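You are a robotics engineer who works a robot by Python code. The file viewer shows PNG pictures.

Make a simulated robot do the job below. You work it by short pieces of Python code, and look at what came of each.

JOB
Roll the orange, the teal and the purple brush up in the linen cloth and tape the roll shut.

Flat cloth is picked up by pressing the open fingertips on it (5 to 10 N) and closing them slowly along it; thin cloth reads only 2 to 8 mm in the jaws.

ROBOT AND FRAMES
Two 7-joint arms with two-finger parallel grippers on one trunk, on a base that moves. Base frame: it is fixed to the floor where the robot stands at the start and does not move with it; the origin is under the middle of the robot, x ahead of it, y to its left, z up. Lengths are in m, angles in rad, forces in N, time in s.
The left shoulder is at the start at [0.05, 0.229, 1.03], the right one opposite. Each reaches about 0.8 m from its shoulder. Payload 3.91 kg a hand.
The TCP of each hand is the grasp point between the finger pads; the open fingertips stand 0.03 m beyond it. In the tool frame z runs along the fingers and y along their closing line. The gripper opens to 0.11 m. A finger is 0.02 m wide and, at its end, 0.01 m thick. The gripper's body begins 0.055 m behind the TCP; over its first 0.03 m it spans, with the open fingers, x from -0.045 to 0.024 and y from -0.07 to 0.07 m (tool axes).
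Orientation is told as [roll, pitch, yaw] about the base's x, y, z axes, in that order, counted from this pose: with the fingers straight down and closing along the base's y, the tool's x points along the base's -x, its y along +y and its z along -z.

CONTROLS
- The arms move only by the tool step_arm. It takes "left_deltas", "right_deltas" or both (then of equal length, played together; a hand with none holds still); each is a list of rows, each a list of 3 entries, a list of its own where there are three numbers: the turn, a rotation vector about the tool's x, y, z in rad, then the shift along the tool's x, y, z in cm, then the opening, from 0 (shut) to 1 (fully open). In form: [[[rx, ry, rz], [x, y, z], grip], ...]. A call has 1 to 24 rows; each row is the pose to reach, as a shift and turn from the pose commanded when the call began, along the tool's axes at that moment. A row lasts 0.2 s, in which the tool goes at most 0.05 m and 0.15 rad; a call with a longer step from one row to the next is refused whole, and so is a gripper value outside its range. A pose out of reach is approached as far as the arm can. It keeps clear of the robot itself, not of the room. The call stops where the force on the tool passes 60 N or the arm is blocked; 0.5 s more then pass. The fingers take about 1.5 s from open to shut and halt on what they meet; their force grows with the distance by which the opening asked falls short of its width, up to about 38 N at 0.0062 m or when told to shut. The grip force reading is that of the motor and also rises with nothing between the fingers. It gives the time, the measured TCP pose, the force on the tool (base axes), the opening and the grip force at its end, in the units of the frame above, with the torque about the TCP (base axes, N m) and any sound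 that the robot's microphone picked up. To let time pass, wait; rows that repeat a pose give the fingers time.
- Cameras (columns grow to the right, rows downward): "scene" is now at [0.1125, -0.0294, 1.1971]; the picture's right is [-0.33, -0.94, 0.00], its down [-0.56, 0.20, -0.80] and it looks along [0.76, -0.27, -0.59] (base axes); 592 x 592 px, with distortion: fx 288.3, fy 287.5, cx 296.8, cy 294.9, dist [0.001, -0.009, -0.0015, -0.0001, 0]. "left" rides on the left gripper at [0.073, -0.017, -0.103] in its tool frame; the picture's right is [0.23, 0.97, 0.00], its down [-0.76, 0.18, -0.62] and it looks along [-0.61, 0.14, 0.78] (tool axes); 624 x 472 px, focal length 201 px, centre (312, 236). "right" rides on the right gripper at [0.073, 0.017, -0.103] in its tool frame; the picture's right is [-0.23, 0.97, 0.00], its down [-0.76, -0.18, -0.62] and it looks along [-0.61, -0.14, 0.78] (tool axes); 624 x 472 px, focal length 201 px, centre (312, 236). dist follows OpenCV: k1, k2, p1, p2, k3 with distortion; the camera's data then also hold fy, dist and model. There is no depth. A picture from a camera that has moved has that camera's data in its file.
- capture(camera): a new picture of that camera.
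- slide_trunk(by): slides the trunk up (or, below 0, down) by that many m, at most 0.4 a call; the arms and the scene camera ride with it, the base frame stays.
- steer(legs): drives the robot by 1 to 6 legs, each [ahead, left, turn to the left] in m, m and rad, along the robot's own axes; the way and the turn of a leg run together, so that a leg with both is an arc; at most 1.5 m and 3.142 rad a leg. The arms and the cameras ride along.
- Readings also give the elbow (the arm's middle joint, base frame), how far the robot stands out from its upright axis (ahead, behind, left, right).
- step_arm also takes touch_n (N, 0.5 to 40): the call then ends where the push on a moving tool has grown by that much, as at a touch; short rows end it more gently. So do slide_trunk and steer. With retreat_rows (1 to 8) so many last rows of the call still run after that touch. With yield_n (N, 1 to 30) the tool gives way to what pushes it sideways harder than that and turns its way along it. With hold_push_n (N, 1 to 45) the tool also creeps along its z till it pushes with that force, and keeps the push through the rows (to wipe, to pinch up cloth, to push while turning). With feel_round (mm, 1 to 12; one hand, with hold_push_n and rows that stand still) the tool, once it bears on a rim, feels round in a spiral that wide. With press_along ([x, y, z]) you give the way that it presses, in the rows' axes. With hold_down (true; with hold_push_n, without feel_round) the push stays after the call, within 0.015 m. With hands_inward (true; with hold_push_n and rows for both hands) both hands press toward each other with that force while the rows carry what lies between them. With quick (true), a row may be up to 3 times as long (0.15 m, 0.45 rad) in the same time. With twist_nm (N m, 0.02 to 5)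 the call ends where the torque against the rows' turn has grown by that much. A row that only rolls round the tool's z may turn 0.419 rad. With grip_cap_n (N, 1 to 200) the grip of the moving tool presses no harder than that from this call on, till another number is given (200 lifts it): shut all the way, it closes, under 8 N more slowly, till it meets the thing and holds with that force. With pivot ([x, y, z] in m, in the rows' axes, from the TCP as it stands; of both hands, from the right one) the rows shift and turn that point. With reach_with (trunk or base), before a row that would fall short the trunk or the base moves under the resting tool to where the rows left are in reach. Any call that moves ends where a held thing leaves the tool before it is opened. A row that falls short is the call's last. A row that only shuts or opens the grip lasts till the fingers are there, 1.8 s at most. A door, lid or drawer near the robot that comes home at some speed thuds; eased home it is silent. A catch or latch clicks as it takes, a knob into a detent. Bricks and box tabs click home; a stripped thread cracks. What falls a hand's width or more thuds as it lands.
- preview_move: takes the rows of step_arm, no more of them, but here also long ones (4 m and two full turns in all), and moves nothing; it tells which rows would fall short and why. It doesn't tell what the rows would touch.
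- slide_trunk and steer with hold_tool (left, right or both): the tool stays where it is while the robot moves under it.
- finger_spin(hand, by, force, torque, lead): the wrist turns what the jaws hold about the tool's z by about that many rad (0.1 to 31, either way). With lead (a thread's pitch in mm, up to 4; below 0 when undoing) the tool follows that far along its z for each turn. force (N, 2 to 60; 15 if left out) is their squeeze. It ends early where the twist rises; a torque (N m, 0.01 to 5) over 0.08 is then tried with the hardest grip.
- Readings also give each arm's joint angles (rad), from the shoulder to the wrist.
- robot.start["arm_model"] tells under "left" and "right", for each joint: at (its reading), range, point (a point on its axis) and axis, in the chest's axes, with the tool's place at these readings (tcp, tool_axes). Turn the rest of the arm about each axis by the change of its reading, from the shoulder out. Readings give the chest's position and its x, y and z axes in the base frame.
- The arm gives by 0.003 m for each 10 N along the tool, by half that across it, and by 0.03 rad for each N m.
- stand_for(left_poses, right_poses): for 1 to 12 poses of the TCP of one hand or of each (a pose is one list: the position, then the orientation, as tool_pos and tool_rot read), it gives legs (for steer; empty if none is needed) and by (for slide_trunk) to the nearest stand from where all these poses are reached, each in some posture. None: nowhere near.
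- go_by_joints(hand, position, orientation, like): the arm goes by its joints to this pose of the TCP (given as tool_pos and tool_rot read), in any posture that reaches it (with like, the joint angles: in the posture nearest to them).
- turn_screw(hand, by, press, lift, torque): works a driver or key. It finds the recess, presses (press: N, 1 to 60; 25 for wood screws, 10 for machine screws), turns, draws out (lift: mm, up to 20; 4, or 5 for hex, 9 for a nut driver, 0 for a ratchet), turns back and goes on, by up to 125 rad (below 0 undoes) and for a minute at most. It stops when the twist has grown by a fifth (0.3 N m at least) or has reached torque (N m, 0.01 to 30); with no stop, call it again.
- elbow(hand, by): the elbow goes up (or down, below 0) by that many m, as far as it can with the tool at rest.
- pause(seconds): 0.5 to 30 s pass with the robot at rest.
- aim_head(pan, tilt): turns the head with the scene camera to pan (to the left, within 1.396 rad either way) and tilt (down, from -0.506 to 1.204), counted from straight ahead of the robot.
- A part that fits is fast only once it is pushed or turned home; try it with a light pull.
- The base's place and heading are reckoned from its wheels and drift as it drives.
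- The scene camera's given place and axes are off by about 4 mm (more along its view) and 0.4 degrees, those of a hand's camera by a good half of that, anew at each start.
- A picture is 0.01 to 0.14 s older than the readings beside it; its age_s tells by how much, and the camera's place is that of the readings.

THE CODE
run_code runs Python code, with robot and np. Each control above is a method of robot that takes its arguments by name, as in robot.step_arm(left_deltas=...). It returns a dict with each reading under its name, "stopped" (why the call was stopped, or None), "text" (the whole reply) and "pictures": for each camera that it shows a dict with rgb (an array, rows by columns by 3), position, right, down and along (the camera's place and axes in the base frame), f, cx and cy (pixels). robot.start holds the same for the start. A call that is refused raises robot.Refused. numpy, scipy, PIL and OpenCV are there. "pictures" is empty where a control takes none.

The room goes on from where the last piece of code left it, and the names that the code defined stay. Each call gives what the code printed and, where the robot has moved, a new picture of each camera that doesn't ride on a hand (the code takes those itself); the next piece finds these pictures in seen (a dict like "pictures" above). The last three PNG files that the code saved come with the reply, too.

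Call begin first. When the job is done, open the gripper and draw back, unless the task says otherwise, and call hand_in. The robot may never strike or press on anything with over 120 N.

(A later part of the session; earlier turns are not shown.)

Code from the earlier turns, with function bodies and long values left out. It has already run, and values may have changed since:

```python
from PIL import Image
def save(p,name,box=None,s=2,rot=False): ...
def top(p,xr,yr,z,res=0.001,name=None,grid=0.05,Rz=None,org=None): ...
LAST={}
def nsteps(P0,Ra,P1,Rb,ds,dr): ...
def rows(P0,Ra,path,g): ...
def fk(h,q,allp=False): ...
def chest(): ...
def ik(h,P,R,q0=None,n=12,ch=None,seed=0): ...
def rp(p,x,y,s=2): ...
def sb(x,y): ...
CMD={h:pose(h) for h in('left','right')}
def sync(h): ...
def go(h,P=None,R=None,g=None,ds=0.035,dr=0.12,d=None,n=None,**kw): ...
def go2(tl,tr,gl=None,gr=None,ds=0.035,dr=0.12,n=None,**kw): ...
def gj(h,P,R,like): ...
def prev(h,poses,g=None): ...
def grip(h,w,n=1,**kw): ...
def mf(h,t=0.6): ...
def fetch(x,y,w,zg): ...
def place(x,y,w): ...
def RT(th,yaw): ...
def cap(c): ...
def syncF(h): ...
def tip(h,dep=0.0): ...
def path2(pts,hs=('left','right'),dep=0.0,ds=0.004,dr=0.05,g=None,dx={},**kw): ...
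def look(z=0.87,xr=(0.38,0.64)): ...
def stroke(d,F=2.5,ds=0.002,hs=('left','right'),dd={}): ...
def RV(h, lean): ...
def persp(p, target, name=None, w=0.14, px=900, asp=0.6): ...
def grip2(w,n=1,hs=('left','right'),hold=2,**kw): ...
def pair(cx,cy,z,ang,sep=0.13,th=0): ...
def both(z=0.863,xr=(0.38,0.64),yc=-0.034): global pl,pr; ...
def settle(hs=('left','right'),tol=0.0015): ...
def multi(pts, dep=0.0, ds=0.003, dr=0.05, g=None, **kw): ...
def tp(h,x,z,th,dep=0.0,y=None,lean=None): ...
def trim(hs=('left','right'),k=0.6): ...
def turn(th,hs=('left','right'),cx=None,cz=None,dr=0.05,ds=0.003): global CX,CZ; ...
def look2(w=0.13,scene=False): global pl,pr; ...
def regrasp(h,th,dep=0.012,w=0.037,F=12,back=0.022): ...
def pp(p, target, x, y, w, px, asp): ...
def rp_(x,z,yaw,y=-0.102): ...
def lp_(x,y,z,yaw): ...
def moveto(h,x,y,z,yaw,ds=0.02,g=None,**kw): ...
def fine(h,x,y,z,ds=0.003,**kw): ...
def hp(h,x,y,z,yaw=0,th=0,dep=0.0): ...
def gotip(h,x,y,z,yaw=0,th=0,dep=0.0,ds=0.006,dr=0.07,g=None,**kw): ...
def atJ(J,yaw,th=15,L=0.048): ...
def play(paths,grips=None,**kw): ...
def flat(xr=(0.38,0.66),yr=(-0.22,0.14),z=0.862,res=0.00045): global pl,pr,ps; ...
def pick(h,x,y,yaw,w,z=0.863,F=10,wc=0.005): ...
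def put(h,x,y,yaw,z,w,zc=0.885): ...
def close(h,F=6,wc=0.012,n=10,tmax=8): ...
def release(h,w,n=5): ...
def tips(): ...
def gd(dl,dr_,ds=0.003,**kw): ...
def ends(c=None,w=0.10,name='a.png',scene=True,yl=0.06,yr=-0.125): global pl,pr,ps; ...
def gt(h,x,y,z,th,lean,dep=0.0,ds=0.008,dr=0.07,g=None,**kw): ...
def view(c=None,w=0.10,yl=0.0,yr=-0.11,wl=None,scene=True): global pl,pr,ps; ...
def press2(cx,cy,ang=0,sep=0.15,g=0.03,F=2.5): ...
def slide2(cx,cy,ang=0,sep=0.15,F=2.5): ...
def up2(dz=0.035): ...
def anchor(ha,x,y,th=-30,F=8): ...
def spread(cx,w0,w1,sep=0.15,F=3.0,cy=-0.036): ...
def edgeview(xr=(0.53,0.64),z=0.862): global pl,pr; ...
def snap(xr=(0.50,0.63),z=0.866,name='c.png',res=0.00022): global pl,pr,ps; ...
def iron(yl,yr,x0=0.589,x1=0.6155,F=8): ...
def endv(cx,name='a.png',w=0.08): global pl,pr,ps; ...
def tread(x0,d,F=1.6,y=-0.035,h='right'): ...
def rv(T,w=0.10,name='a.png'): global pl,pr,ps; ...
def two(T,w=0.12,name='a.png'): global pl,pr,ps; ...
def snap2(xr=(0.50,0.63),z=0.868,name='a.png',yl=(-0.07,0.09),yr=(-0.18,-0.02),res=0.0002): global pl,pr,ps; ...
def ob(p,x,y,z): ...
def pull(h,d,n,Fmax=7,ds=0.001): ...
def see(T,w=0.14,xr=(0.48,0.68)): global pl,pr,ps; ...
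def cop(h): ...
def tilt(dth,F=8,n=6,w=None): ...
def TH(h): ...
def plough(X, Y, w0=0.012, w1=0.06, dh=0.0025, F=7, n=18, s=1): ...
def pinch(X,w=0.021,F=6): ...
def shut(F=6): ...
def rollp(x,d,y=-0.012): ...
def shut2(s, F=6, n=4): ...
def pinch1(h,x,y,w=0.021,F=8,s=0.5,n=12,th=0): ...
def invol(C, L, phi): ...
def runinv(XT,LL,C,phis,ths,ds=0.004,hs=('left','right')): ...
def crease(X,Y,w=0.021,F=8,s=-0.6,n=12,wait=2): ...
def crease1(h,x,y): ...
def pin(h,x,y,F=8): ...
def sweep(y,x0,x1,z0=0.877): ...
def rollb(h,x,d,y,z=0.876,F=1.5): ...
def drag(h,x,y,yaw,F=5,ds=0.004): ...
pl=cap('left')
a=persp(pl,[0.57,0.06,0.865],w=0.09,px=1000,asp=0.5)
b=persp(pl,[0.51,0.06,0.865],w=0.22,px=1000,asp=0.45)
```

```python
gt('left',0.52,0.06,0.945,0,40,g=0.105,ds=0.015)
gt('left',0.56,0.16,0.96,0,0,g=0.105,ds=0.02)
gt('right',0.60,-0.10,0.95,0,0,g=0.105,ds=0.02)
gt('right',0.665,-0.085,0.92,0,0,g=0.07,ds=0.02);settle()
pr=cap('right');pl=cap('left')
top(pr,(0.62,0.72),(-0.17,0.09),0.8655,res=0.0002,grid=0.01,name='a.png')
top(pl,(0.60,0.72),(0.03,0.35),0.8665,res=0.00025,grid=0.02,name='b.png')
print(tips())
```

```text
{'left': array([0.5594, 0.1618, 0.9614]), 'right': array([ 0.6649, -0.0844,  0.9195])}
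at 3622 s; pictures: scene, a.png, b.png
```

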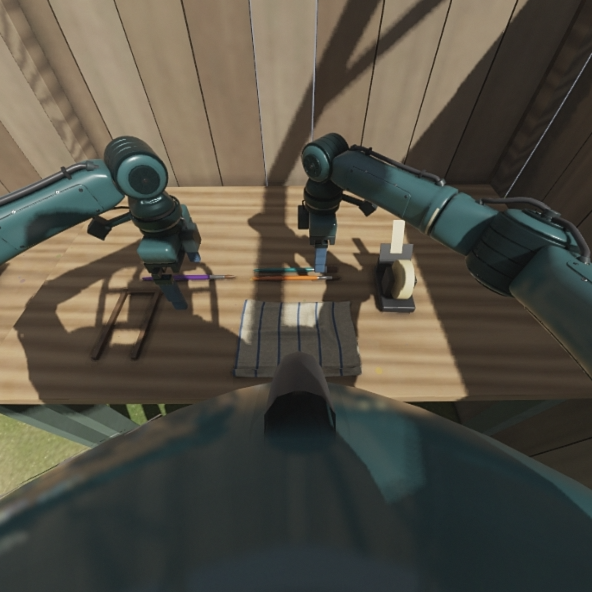

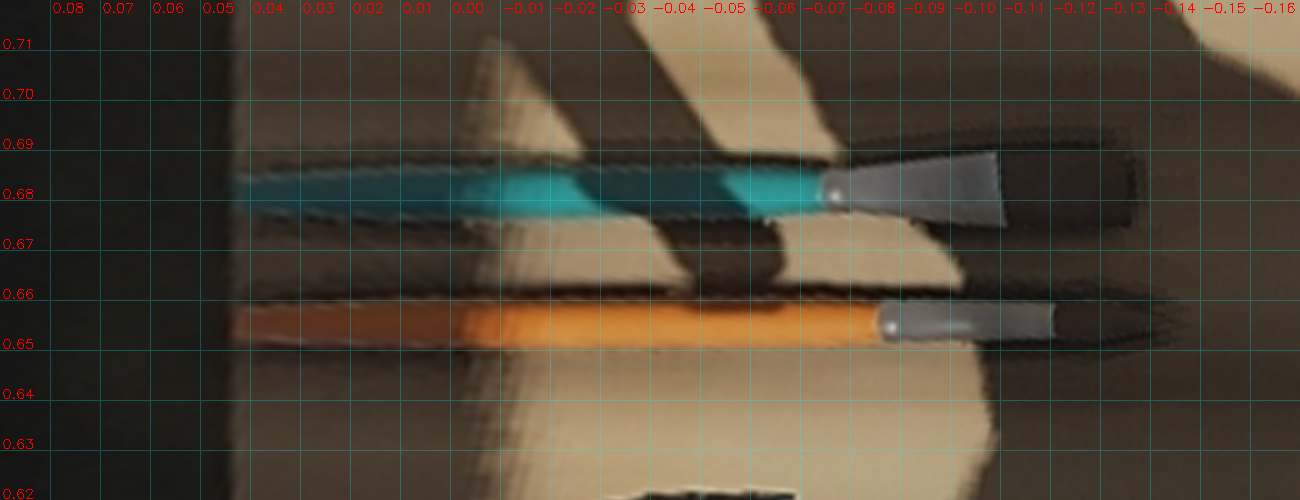

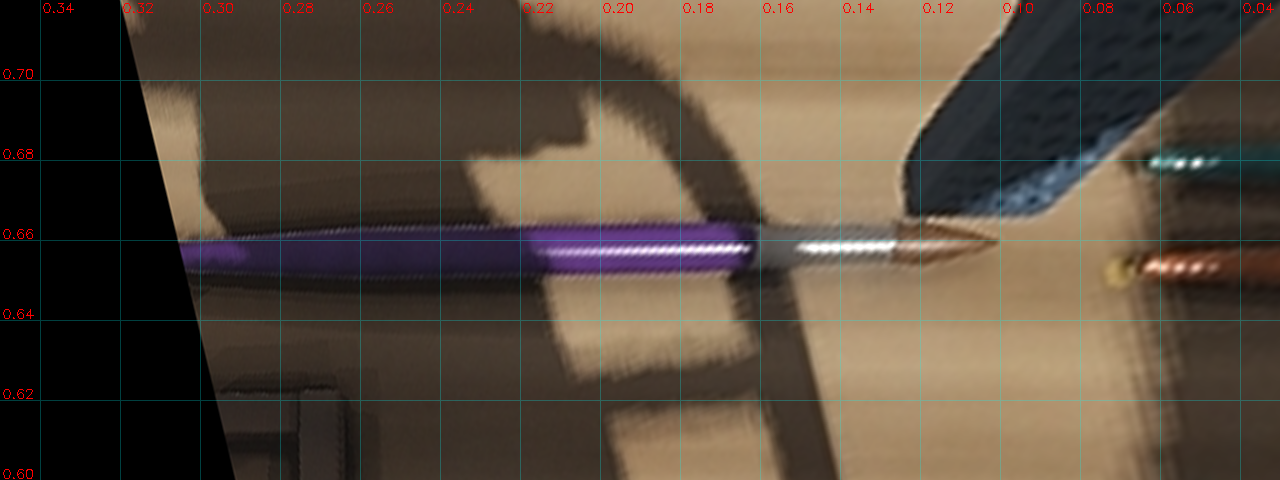

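```python
pick('right',0.6805,-0.047,0,0.018,z=0.863,F=10)
go('right',d=[0,0,0.03],ds=0.006);print(tip('right'),LAST['right_opening'])
pr=cap('right');save(pr,'a.png',s=2)
```

```text
at [ 0.6805 -0.0485  0.8632]
open 0.0091 18.8
[ 0.6804 -0.0485  0.895 ] 0.0091
at 3630 s; pictures: scene, a.png
```

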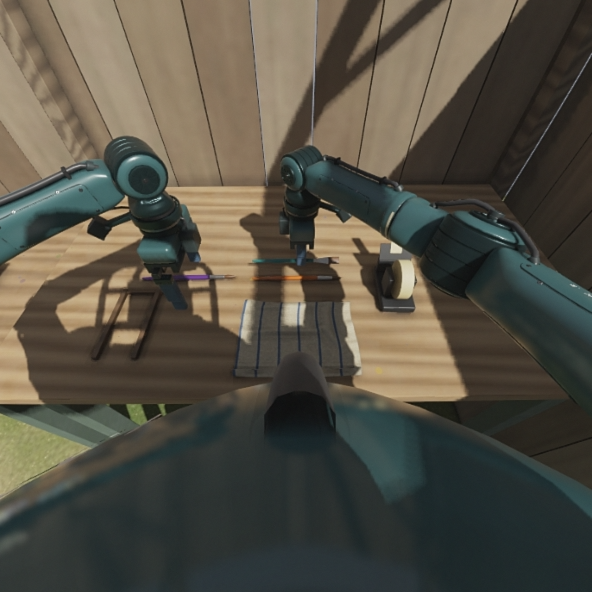

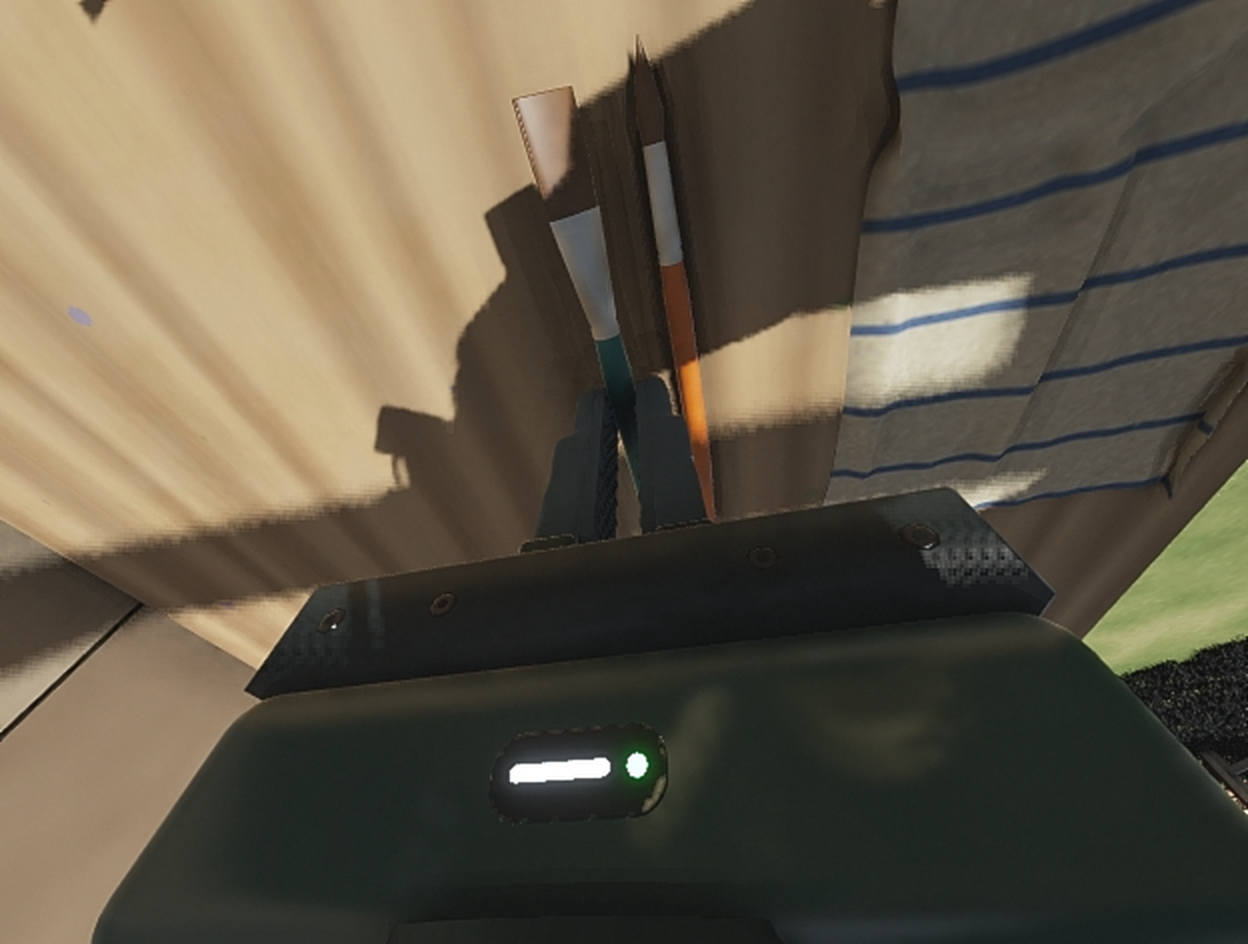

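```python
put('right',0.529,-0.052,0,0.8645,0.016)
go('right',d=[0,0,0.01])
pr=cap('right');a=top(pr,(0.49,0.60),(-0.17,0.09),0.866,res=0.0002,grid=0.01)
pick('right',0.6545,-0.047,0,0.018,z=0.863,F=10)
go('right',d=[0,0,0.03],ds=0.006);print(tip('right'),LAST['right_opening'])
moveto('right',0.565,-0.048,0.897,0);settle(['right'])
pr=cap('right');ps=cap('scene')
Image.fromarray(np.vstack([a,top(ps,(0.49,0.60),(-0.17,0.09),0.866,res=0.0002,grid=0.01)])).save('a.png')
save(pr,'b.png',s=2)
```

```text
put [ 0.5295 -0.0507  0.8643]
at [ 0.6553 -0.0468  0.8664]
open 0.0089 13.5
[ 0.6539 -0.0454  0.896 ] 0.0089
at 3650 s; pictures: scene, a.png, b.png
```

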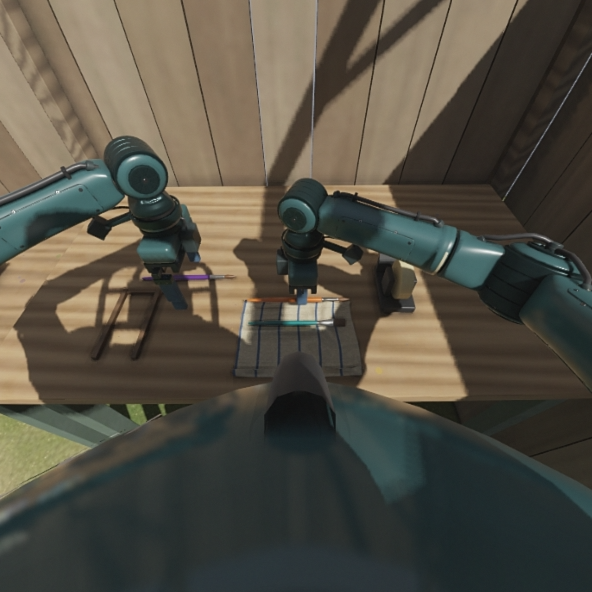

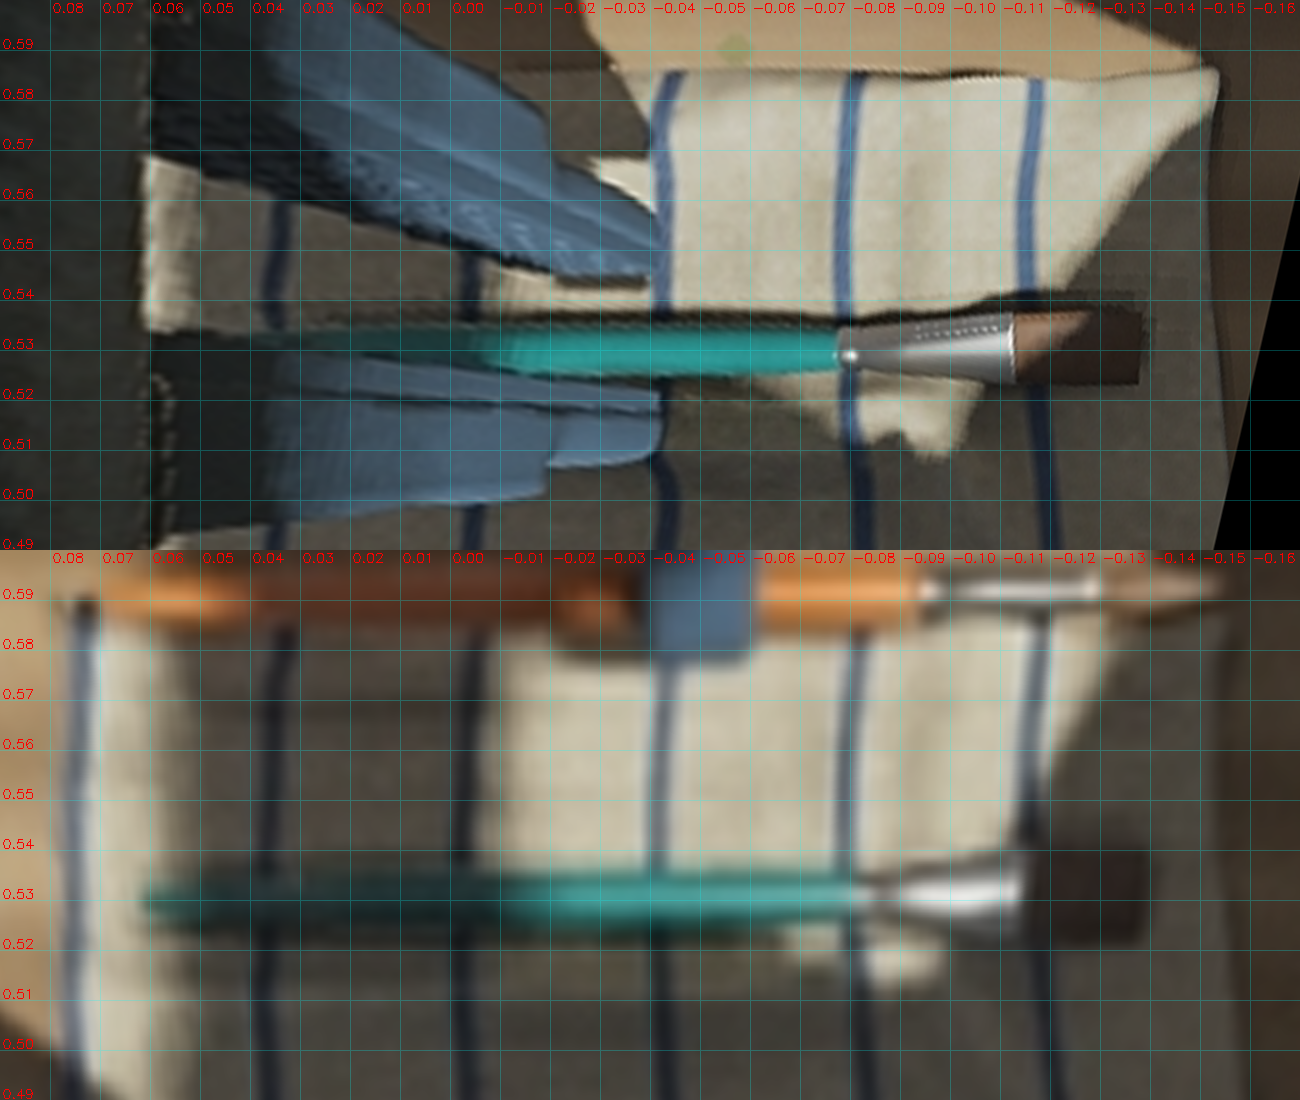

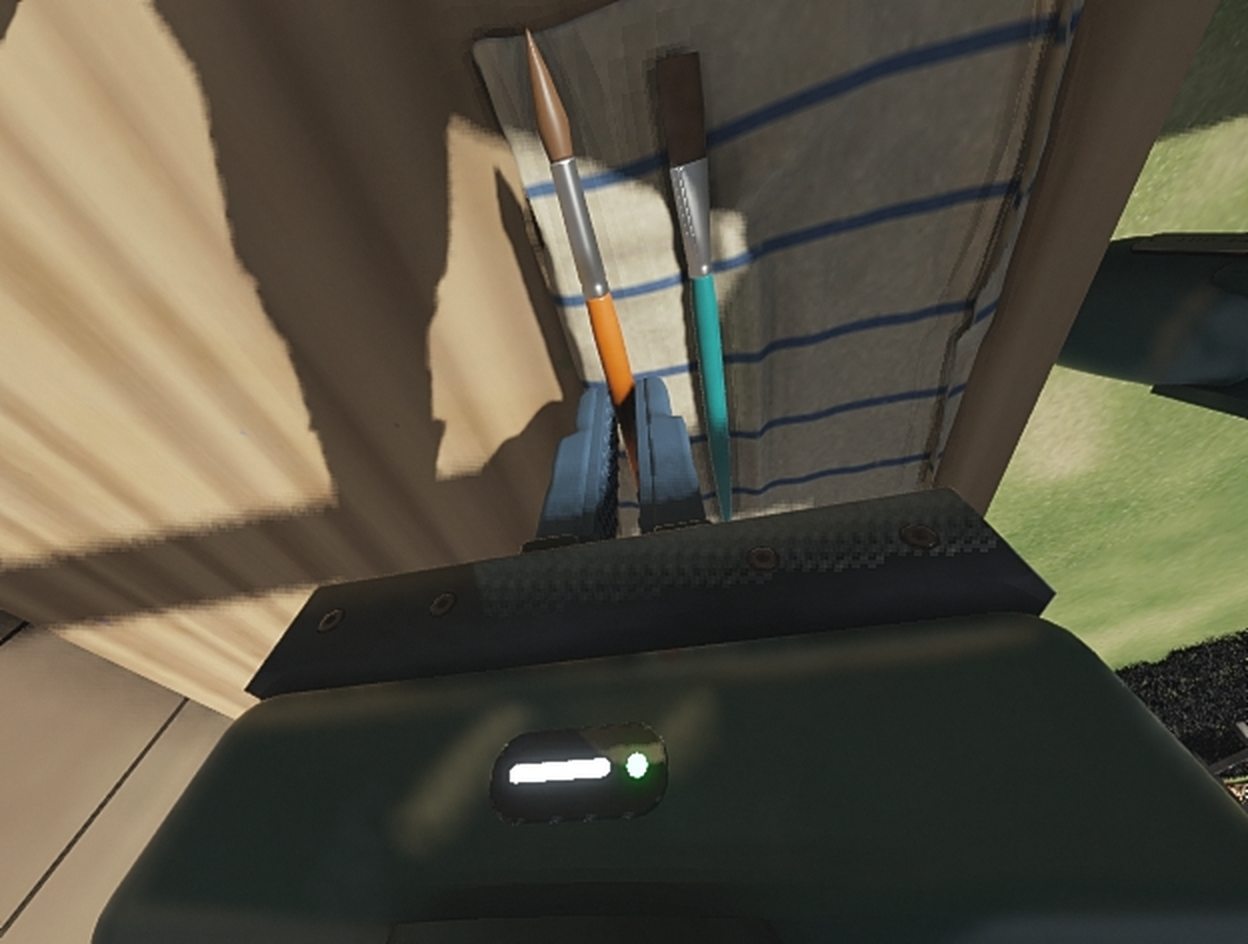

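```python
put('right',0.552,-0.047,0,0.866,0.0135)
gt('right',0.54,-0.115,0.92,0,0,g=0.09,ds=0.015)
gt('left',0.54,0.035,0.92,0,0,g=0.09,ds=0.02);settle()
snap((0.49,0.61))
```

```text
STOP: stopped in row 7 (right hand): the force on the tool changed by as much as was asked; the 
put [ 0.5519 -0.0464  0.8657]
at 3661 s; pictures: scene, c.png
```

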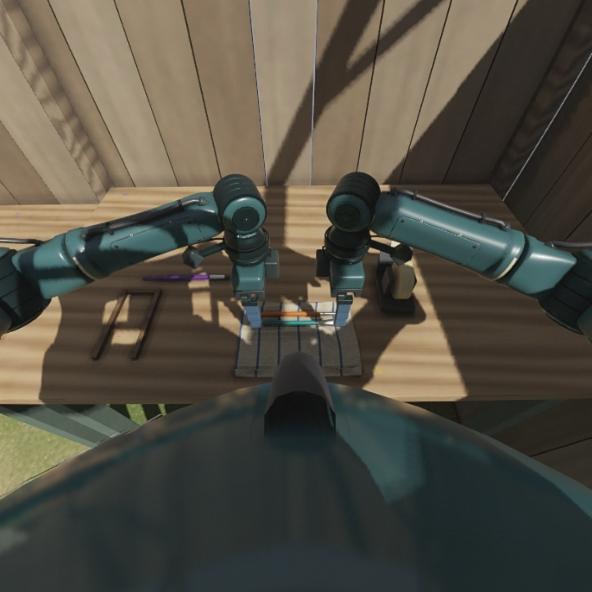

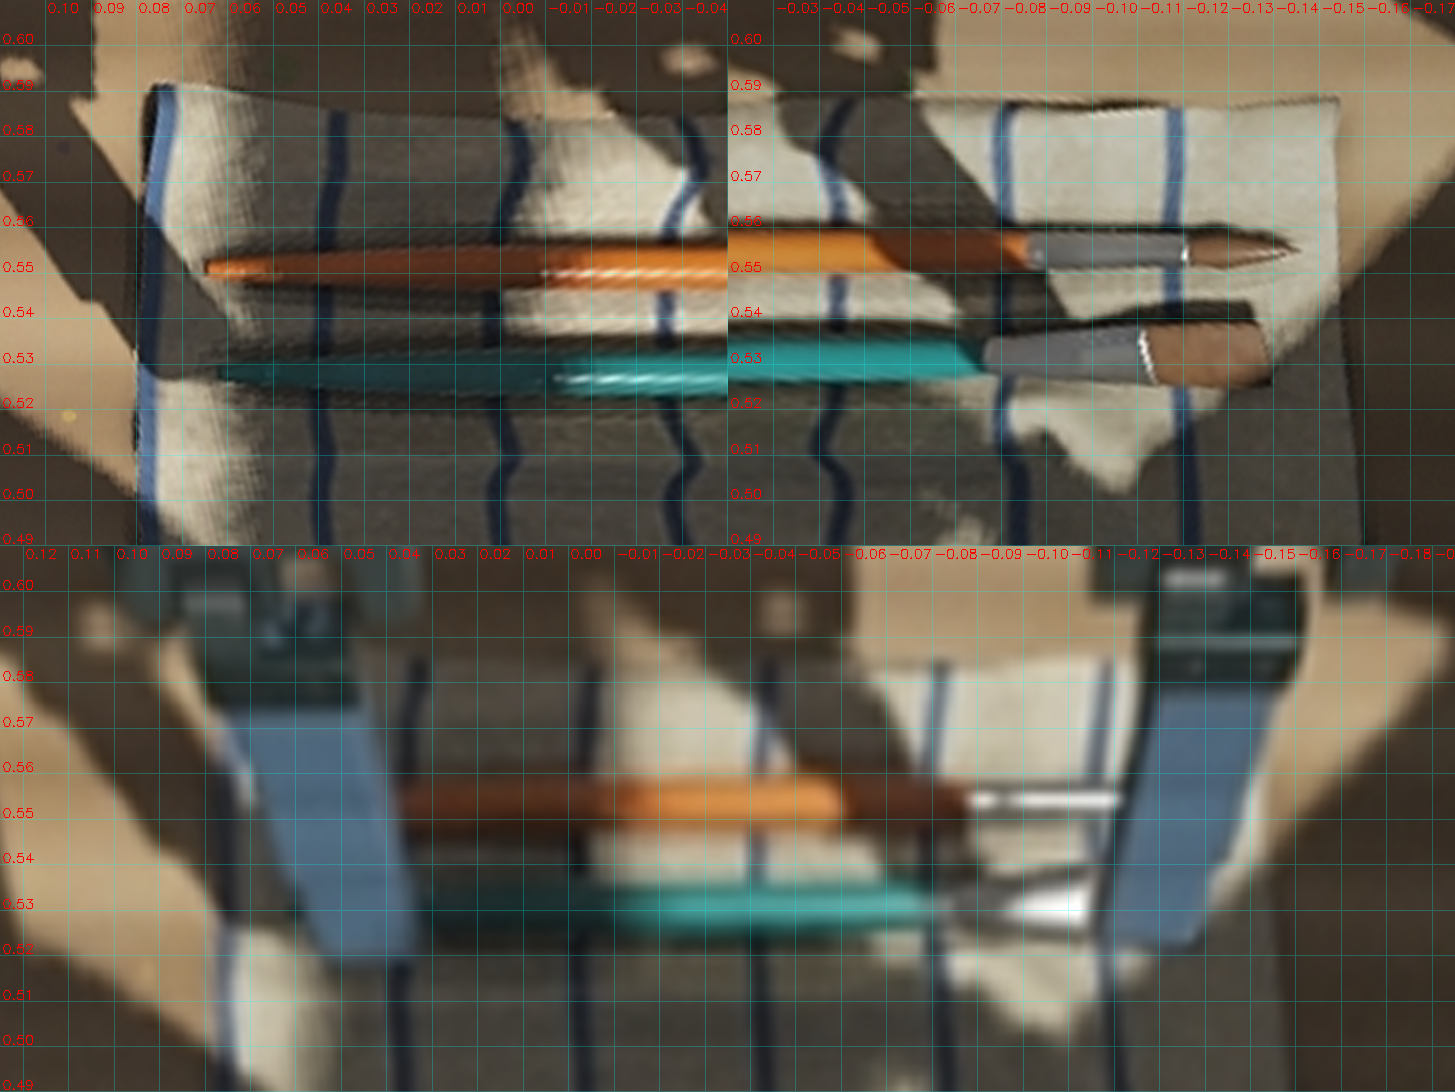

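```python
gt('left',0.56,0.12,0.95,0,0,g=0.09,ds=0.02)
h='right'
moveto(h,0.5415,-0.035,0.885,0,g=0.038,grip_cap_n=200);settle([h]);trim([h],0.7)
fine(h,0.5415,-0.035,0.868,ds=0.004);fine(h,0.5415,-0.035,0.8645,ds=0.002);print(tip(h),LAST['right_opening'],mf(h))
n=14;w0=0.038;w1=0.0195
P=[(CMD[h][0]+[-0.0075*(k+1)/n,0,0],CMD[h][1]) for k in range(n)]
play({h:P},{h:[(w0+(w1-w0)*(k+1)/n)/0.11 for k in range(n)]},grip_cap_n=4)
settle([h]);print(tip(h),LAST['right_opening'],LAST['right_gripper_force'])
pr=cap('right');pl=cap('left')
a=persp(pr,[0.534,-0.10,0.867],w=0.07,px=700,asp=1.0);b=persp(pl,[0.534,0.02,0.867],w=0.07,px=700,asp=1.0)
Image.fromarray(np.hstack([b,a])).save('a.png')
```

```text
[ 0.5413 -0.035   0.8646] 0.0384 [-0.19  0.41  0.24]
[ 0.5334 -0.0351  0.8656] 0.0202 0.1
at 3672 s; pictures: scene, a.png
```

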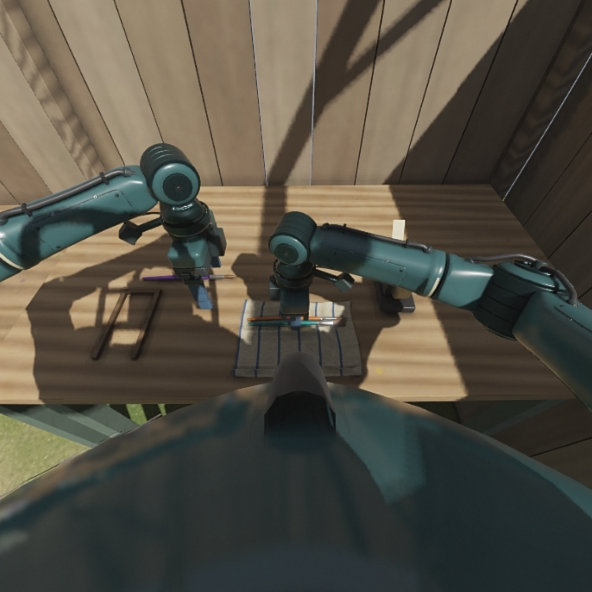

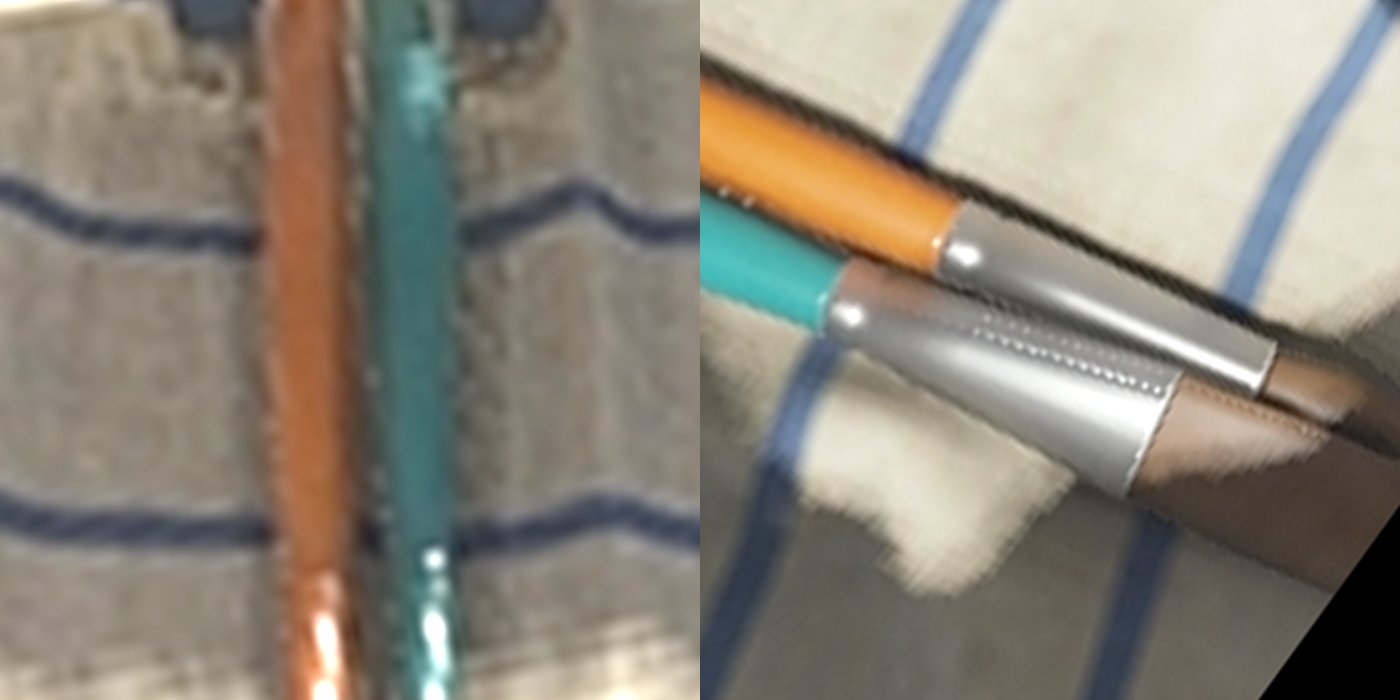

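```python
grip('right',0.028,n=4,grip_cap_n=200);settle(['right']);go('right',d=[0,0,0.03],ds=0.005)
gt('right',0.53,-0.16,0.93,0,0,g=0.09,ds=0.015)
gt('left',0.66,0.235,0.93,0,0,g=0.09,ds=0.02);settle()
pl=cap('left')
top(pl,(0.62,0.70),(0.08,0.34),0.8665,res=0.0002,grid=0.01,name='b.png')
pr=cap('right');ps=cap('scene')
Image.fromarray(np.vstack([top(pr,(0.49,0.58),(-0.17,0.09),0.866,res=0.0002,grid=0.01),top(ps,(0.49,0.58),(-0.17,0.09),0.866,res=0.0002,grid=0.01)])).save('a.png');print(tips())
```

```text
{'left': array([0.6596, 0.2365, 0.93  ]), 'right': array([ 0.5305, -0.1615,  0.9308])}
at 3680 s; pictures: scene, b.png, a.png
```

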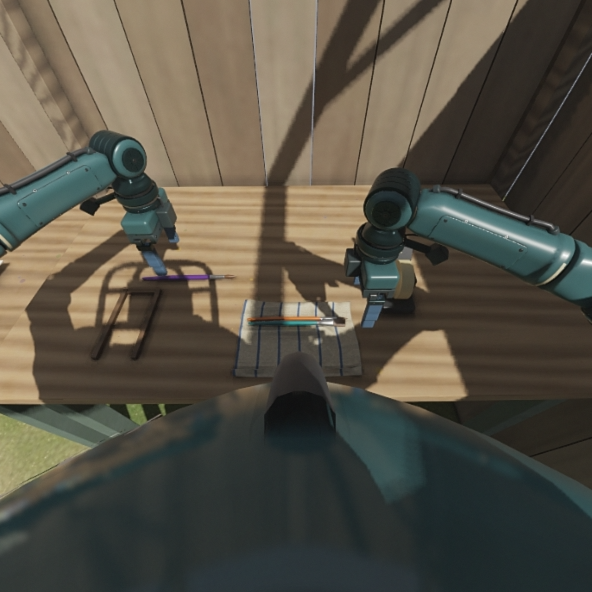

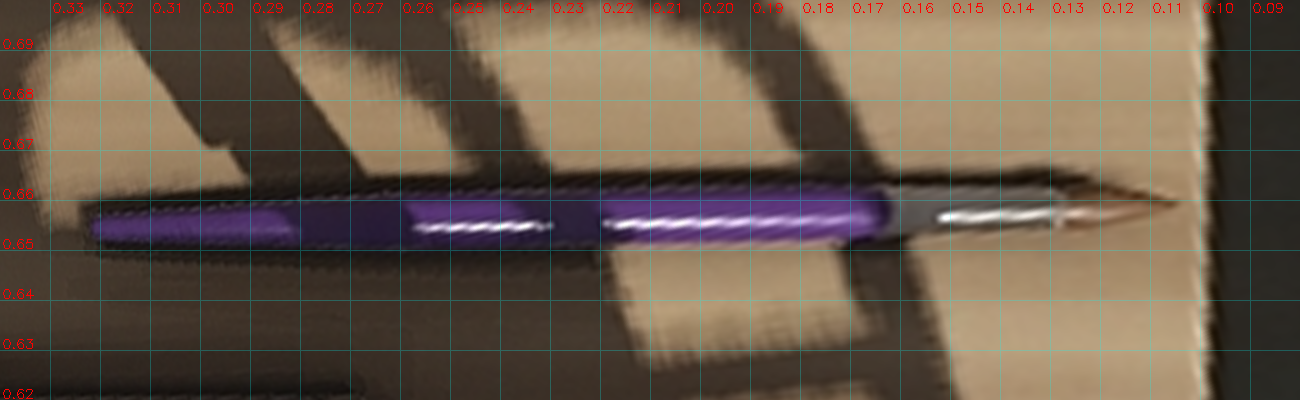

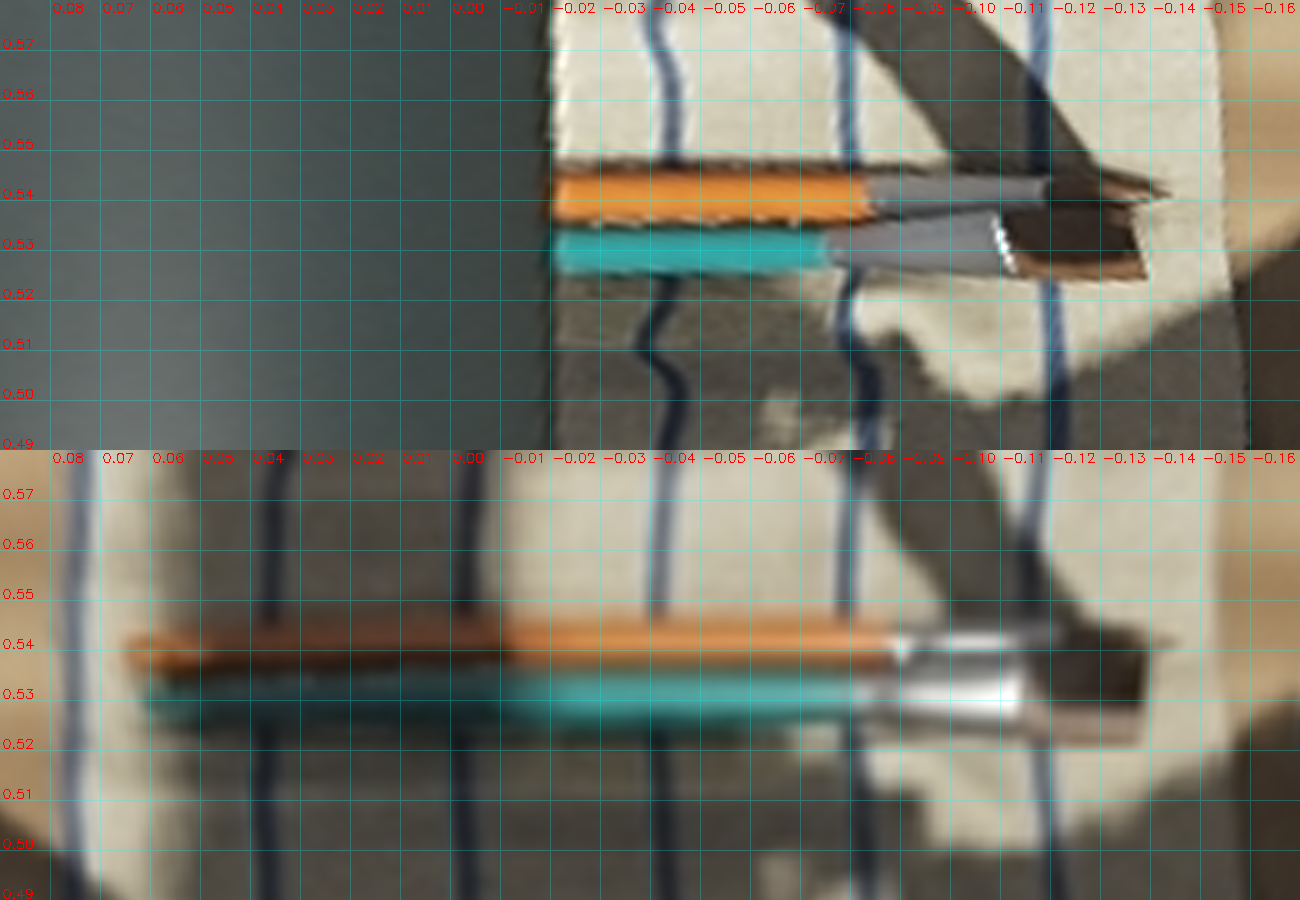

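```python
pick('left',0.658,0.205,1.3,0.024,z=0.8645,F=10)
zp=tip('left')[2];print('zp',tip('left'))
go('left',d=[0,0,0.035],ds=0.006)
gt('right',0.53,-0.175,0.93,0,0,g=0.09,ds=0.015)
moveto('left',0.5345,-0.047,0.897,0.5,ds=0.015);trim(['left'],0.7)
fine('left',0.5345,-0.047,0.882,ds=0.004);settle(['left']);print(tip('left'),LAST['left_opening'])
pl=cap('left');pr=cap('right')
a=persp(pl,[0.534,0.03,0.875],w=0.08,px=700,asp=1.0);b=persp(pr,[0.534,-0.11,0.875],w=0.08,px=700,asp=1.0)
Image.fromarray(np.hstack([a,b])).save('a.png')
```

```text
at [0.6567 0.2066 0.8655]
open 0.0103 10.2
zp [0.6568 0.2066 0.8656]
[ 0.5352 -0.0463  0.8828] 0.0103
at 3695 s; pictures: scene, a.png
```

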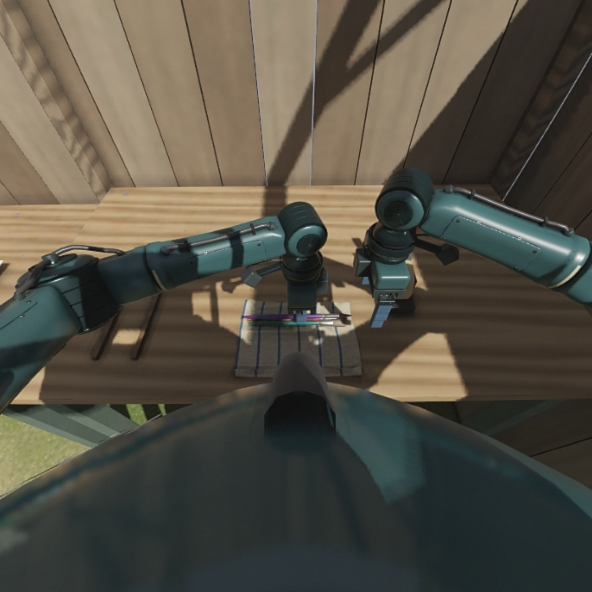

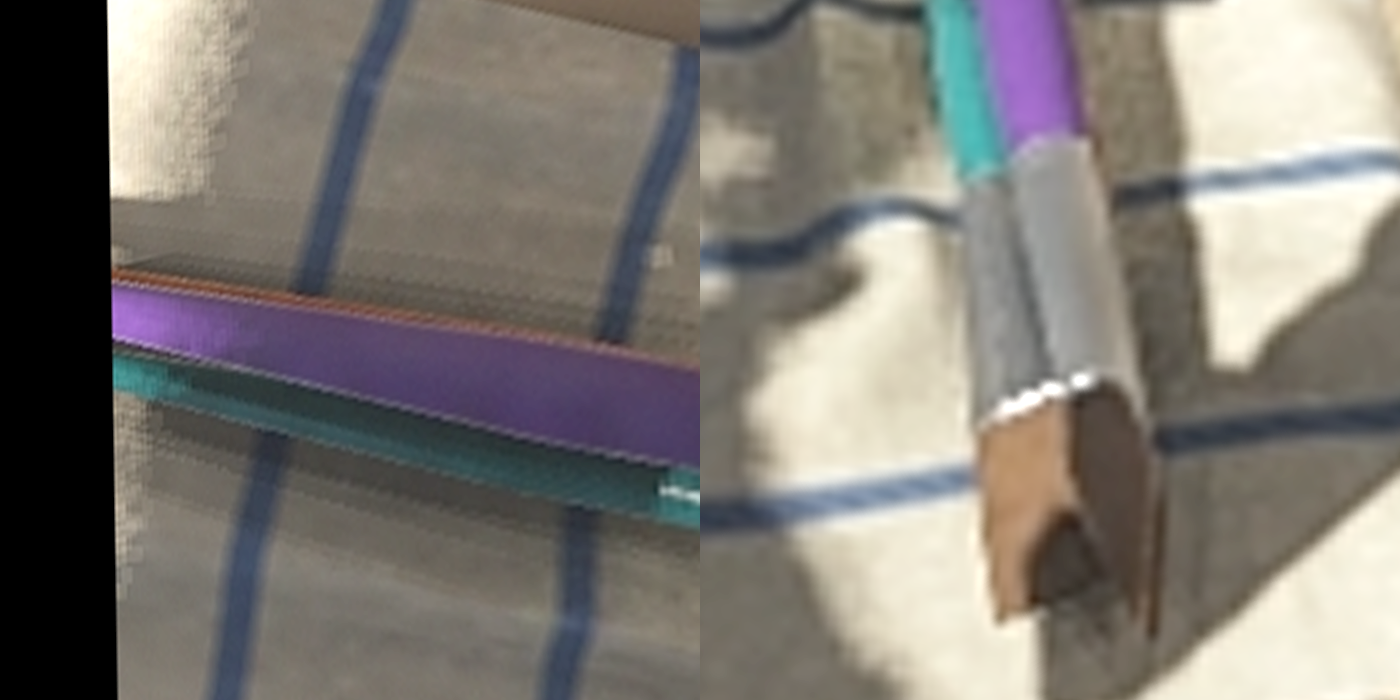

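```python
xr=(0.51,0.56)
r1=np.hstack([top(pl,xr,(-0.04,0.09),0.8835,res=0.0002,grid=0.01),top(pr,xr,(-0.17,-0.04),0.8835,res=0.0002,grid=0.01)])
r2=np.hstack([top(pl,xr,(-0.04,0.09),0.8665,res=0.0002,grid=0.01),top(pr,xr,(-0.17,-0.04),0.8665,res=0.0002,grid=0.01)])
Image.fromarray(np.vstack([r1,r2])).save('a.png')
```

```text
at 3695 s; pictures: a.png
```

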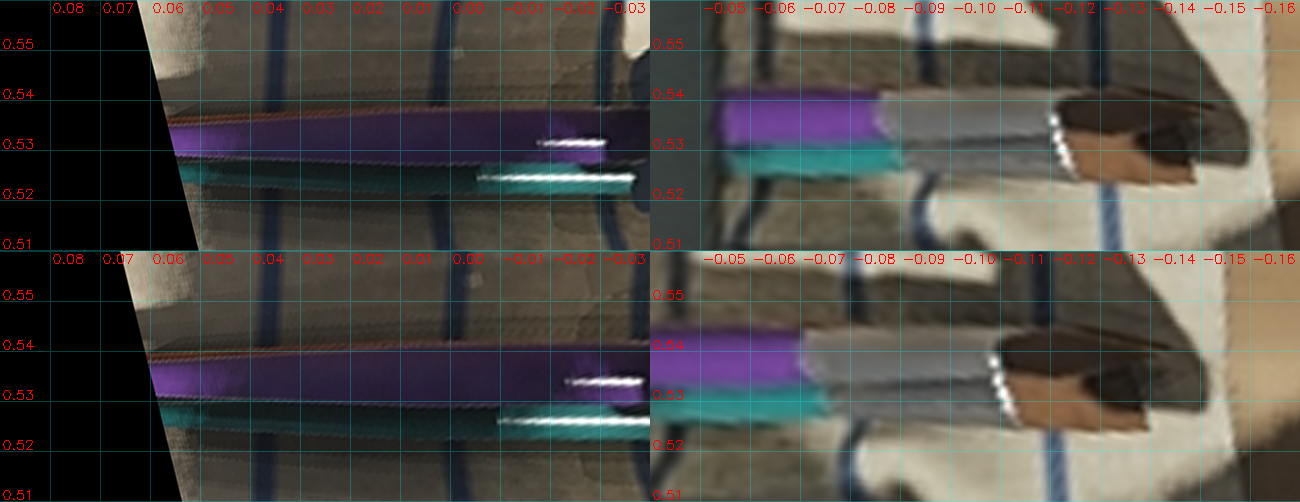

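```python
h='left'
go(h,d=[-0.0006,0,0.878-tip(h)[2]],ds=0.0015,touch_n=1.2);print(tip(h),mf(h))
go(h,d=[0,0,0.8752-tip(h)[2]],ds=0.0007,touch_n=1.0);print(tip(h),mf(h))
pl=cap('left');pr=cap('right')
a=persp(pl,[0.534,0.03,0.875],w=0.08,px=700,asp=1.0);b=persp(pr,[0.534,-0.11,0.875],w=0.08,px=700,asp=1.0)
Image.fromarray(np.hstack([a,b])).save('a.png')
```

```text
[ 0.5333 -0.0476  0.878 ] [0.24 0.56 0.1 ]
[ 0.5339 -0.0464  0.8759] [0.27 0.17 0.1 ]
at 3699 s; pictures: scene, a.png
```

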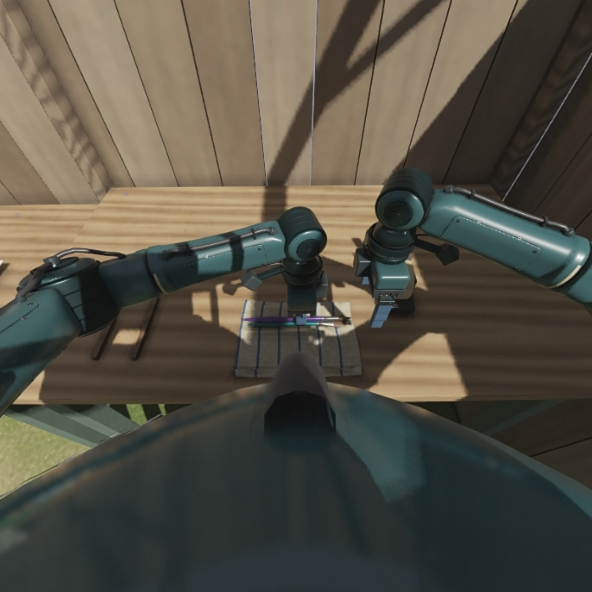

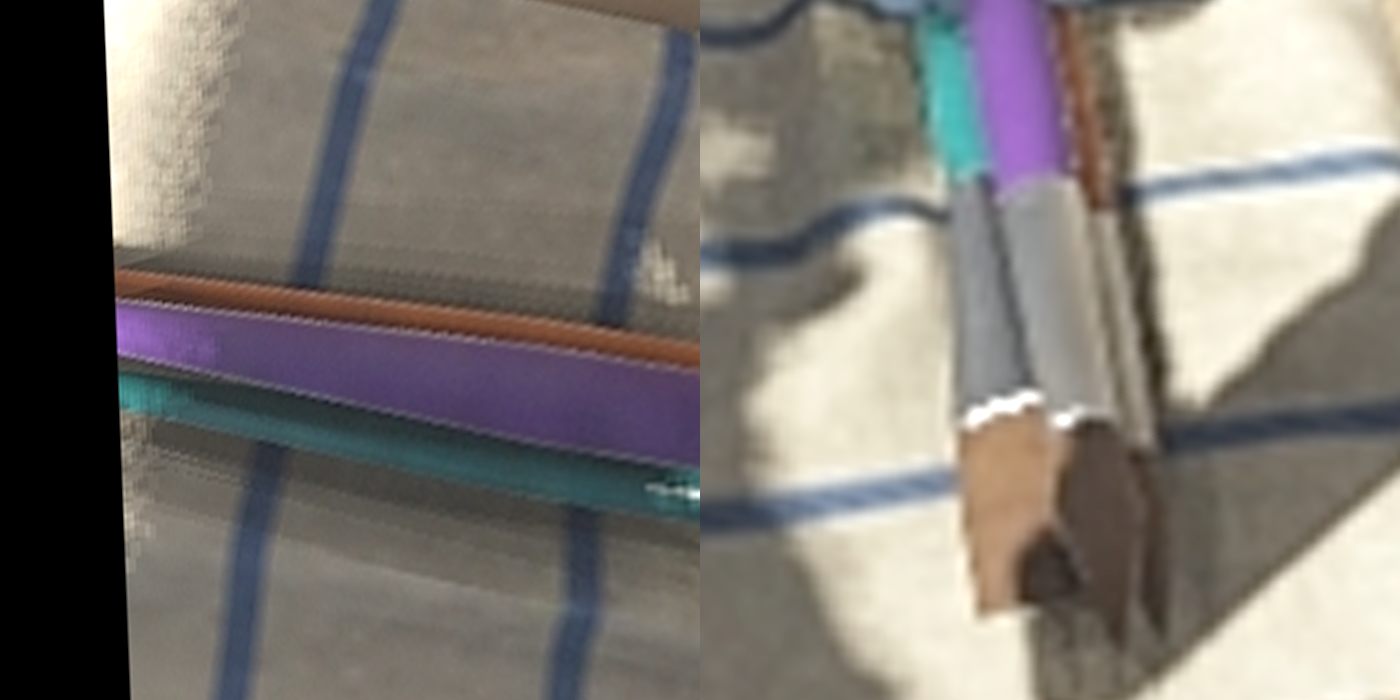

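```python
go(h,d=[0.0003,0,-0.0008],ds=0.0004);print(tip(h),mf(h))
release(h,0.0145,n=4);settle([h])
pl=cap('left');pr=cap('right')
a=persp(pl,[0.534,0.03,0.875],w=0.08,px=700,asp=1.0);b=persp(pr,[0.534,-0.11,0.875],w=0.08,px=700,asp=1.0)
Image.fromarray(np.hstack([a,b])).save('a.png');print(LAST['left_opening'],tip(h))
```

```text
[ 0.5352 -0.0473  0.8739] [-0.17 -0.2   0.67]
0.0144 [ 0.5351 -0.0473  0.8739]
at 3705 s; pictures: scene, a.png
```

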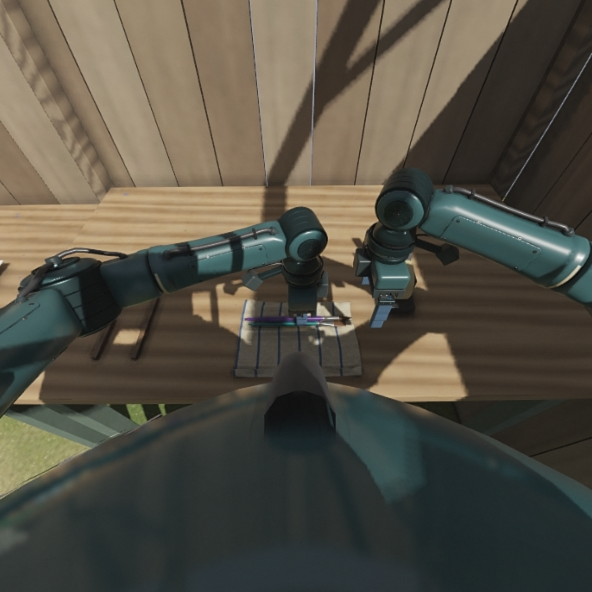

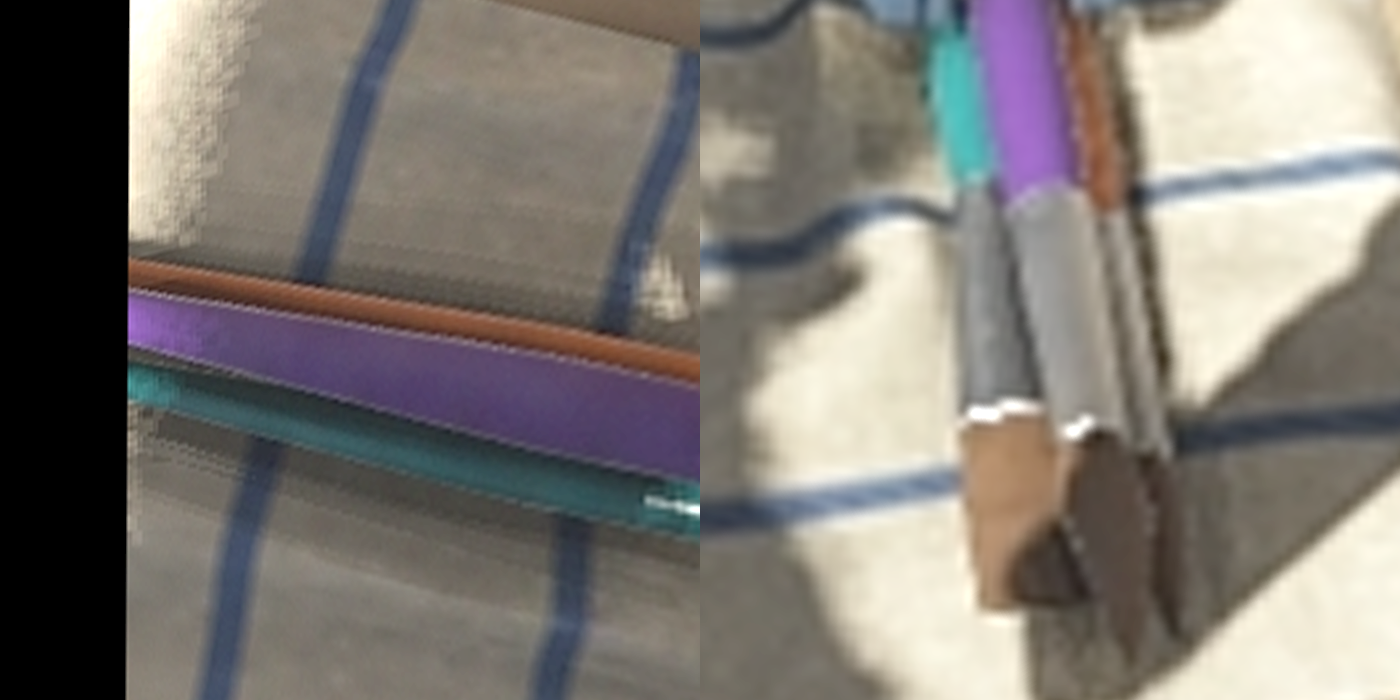

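```python
grip(h,0.022,n=3);settle([h]);go(h,d=[0,0,0.03],ds=0.004)
gt('left',0.55,0.04,0.92,0,0,g=0.09,ds=0.015);gt('right',0.55,-0.115,0.92,0,0,g=0.09,ds=0.015);settle()
snap((0.49,0.61),z=0.868)
```

```text
at 3712 s; pictures: scene, c.png
```

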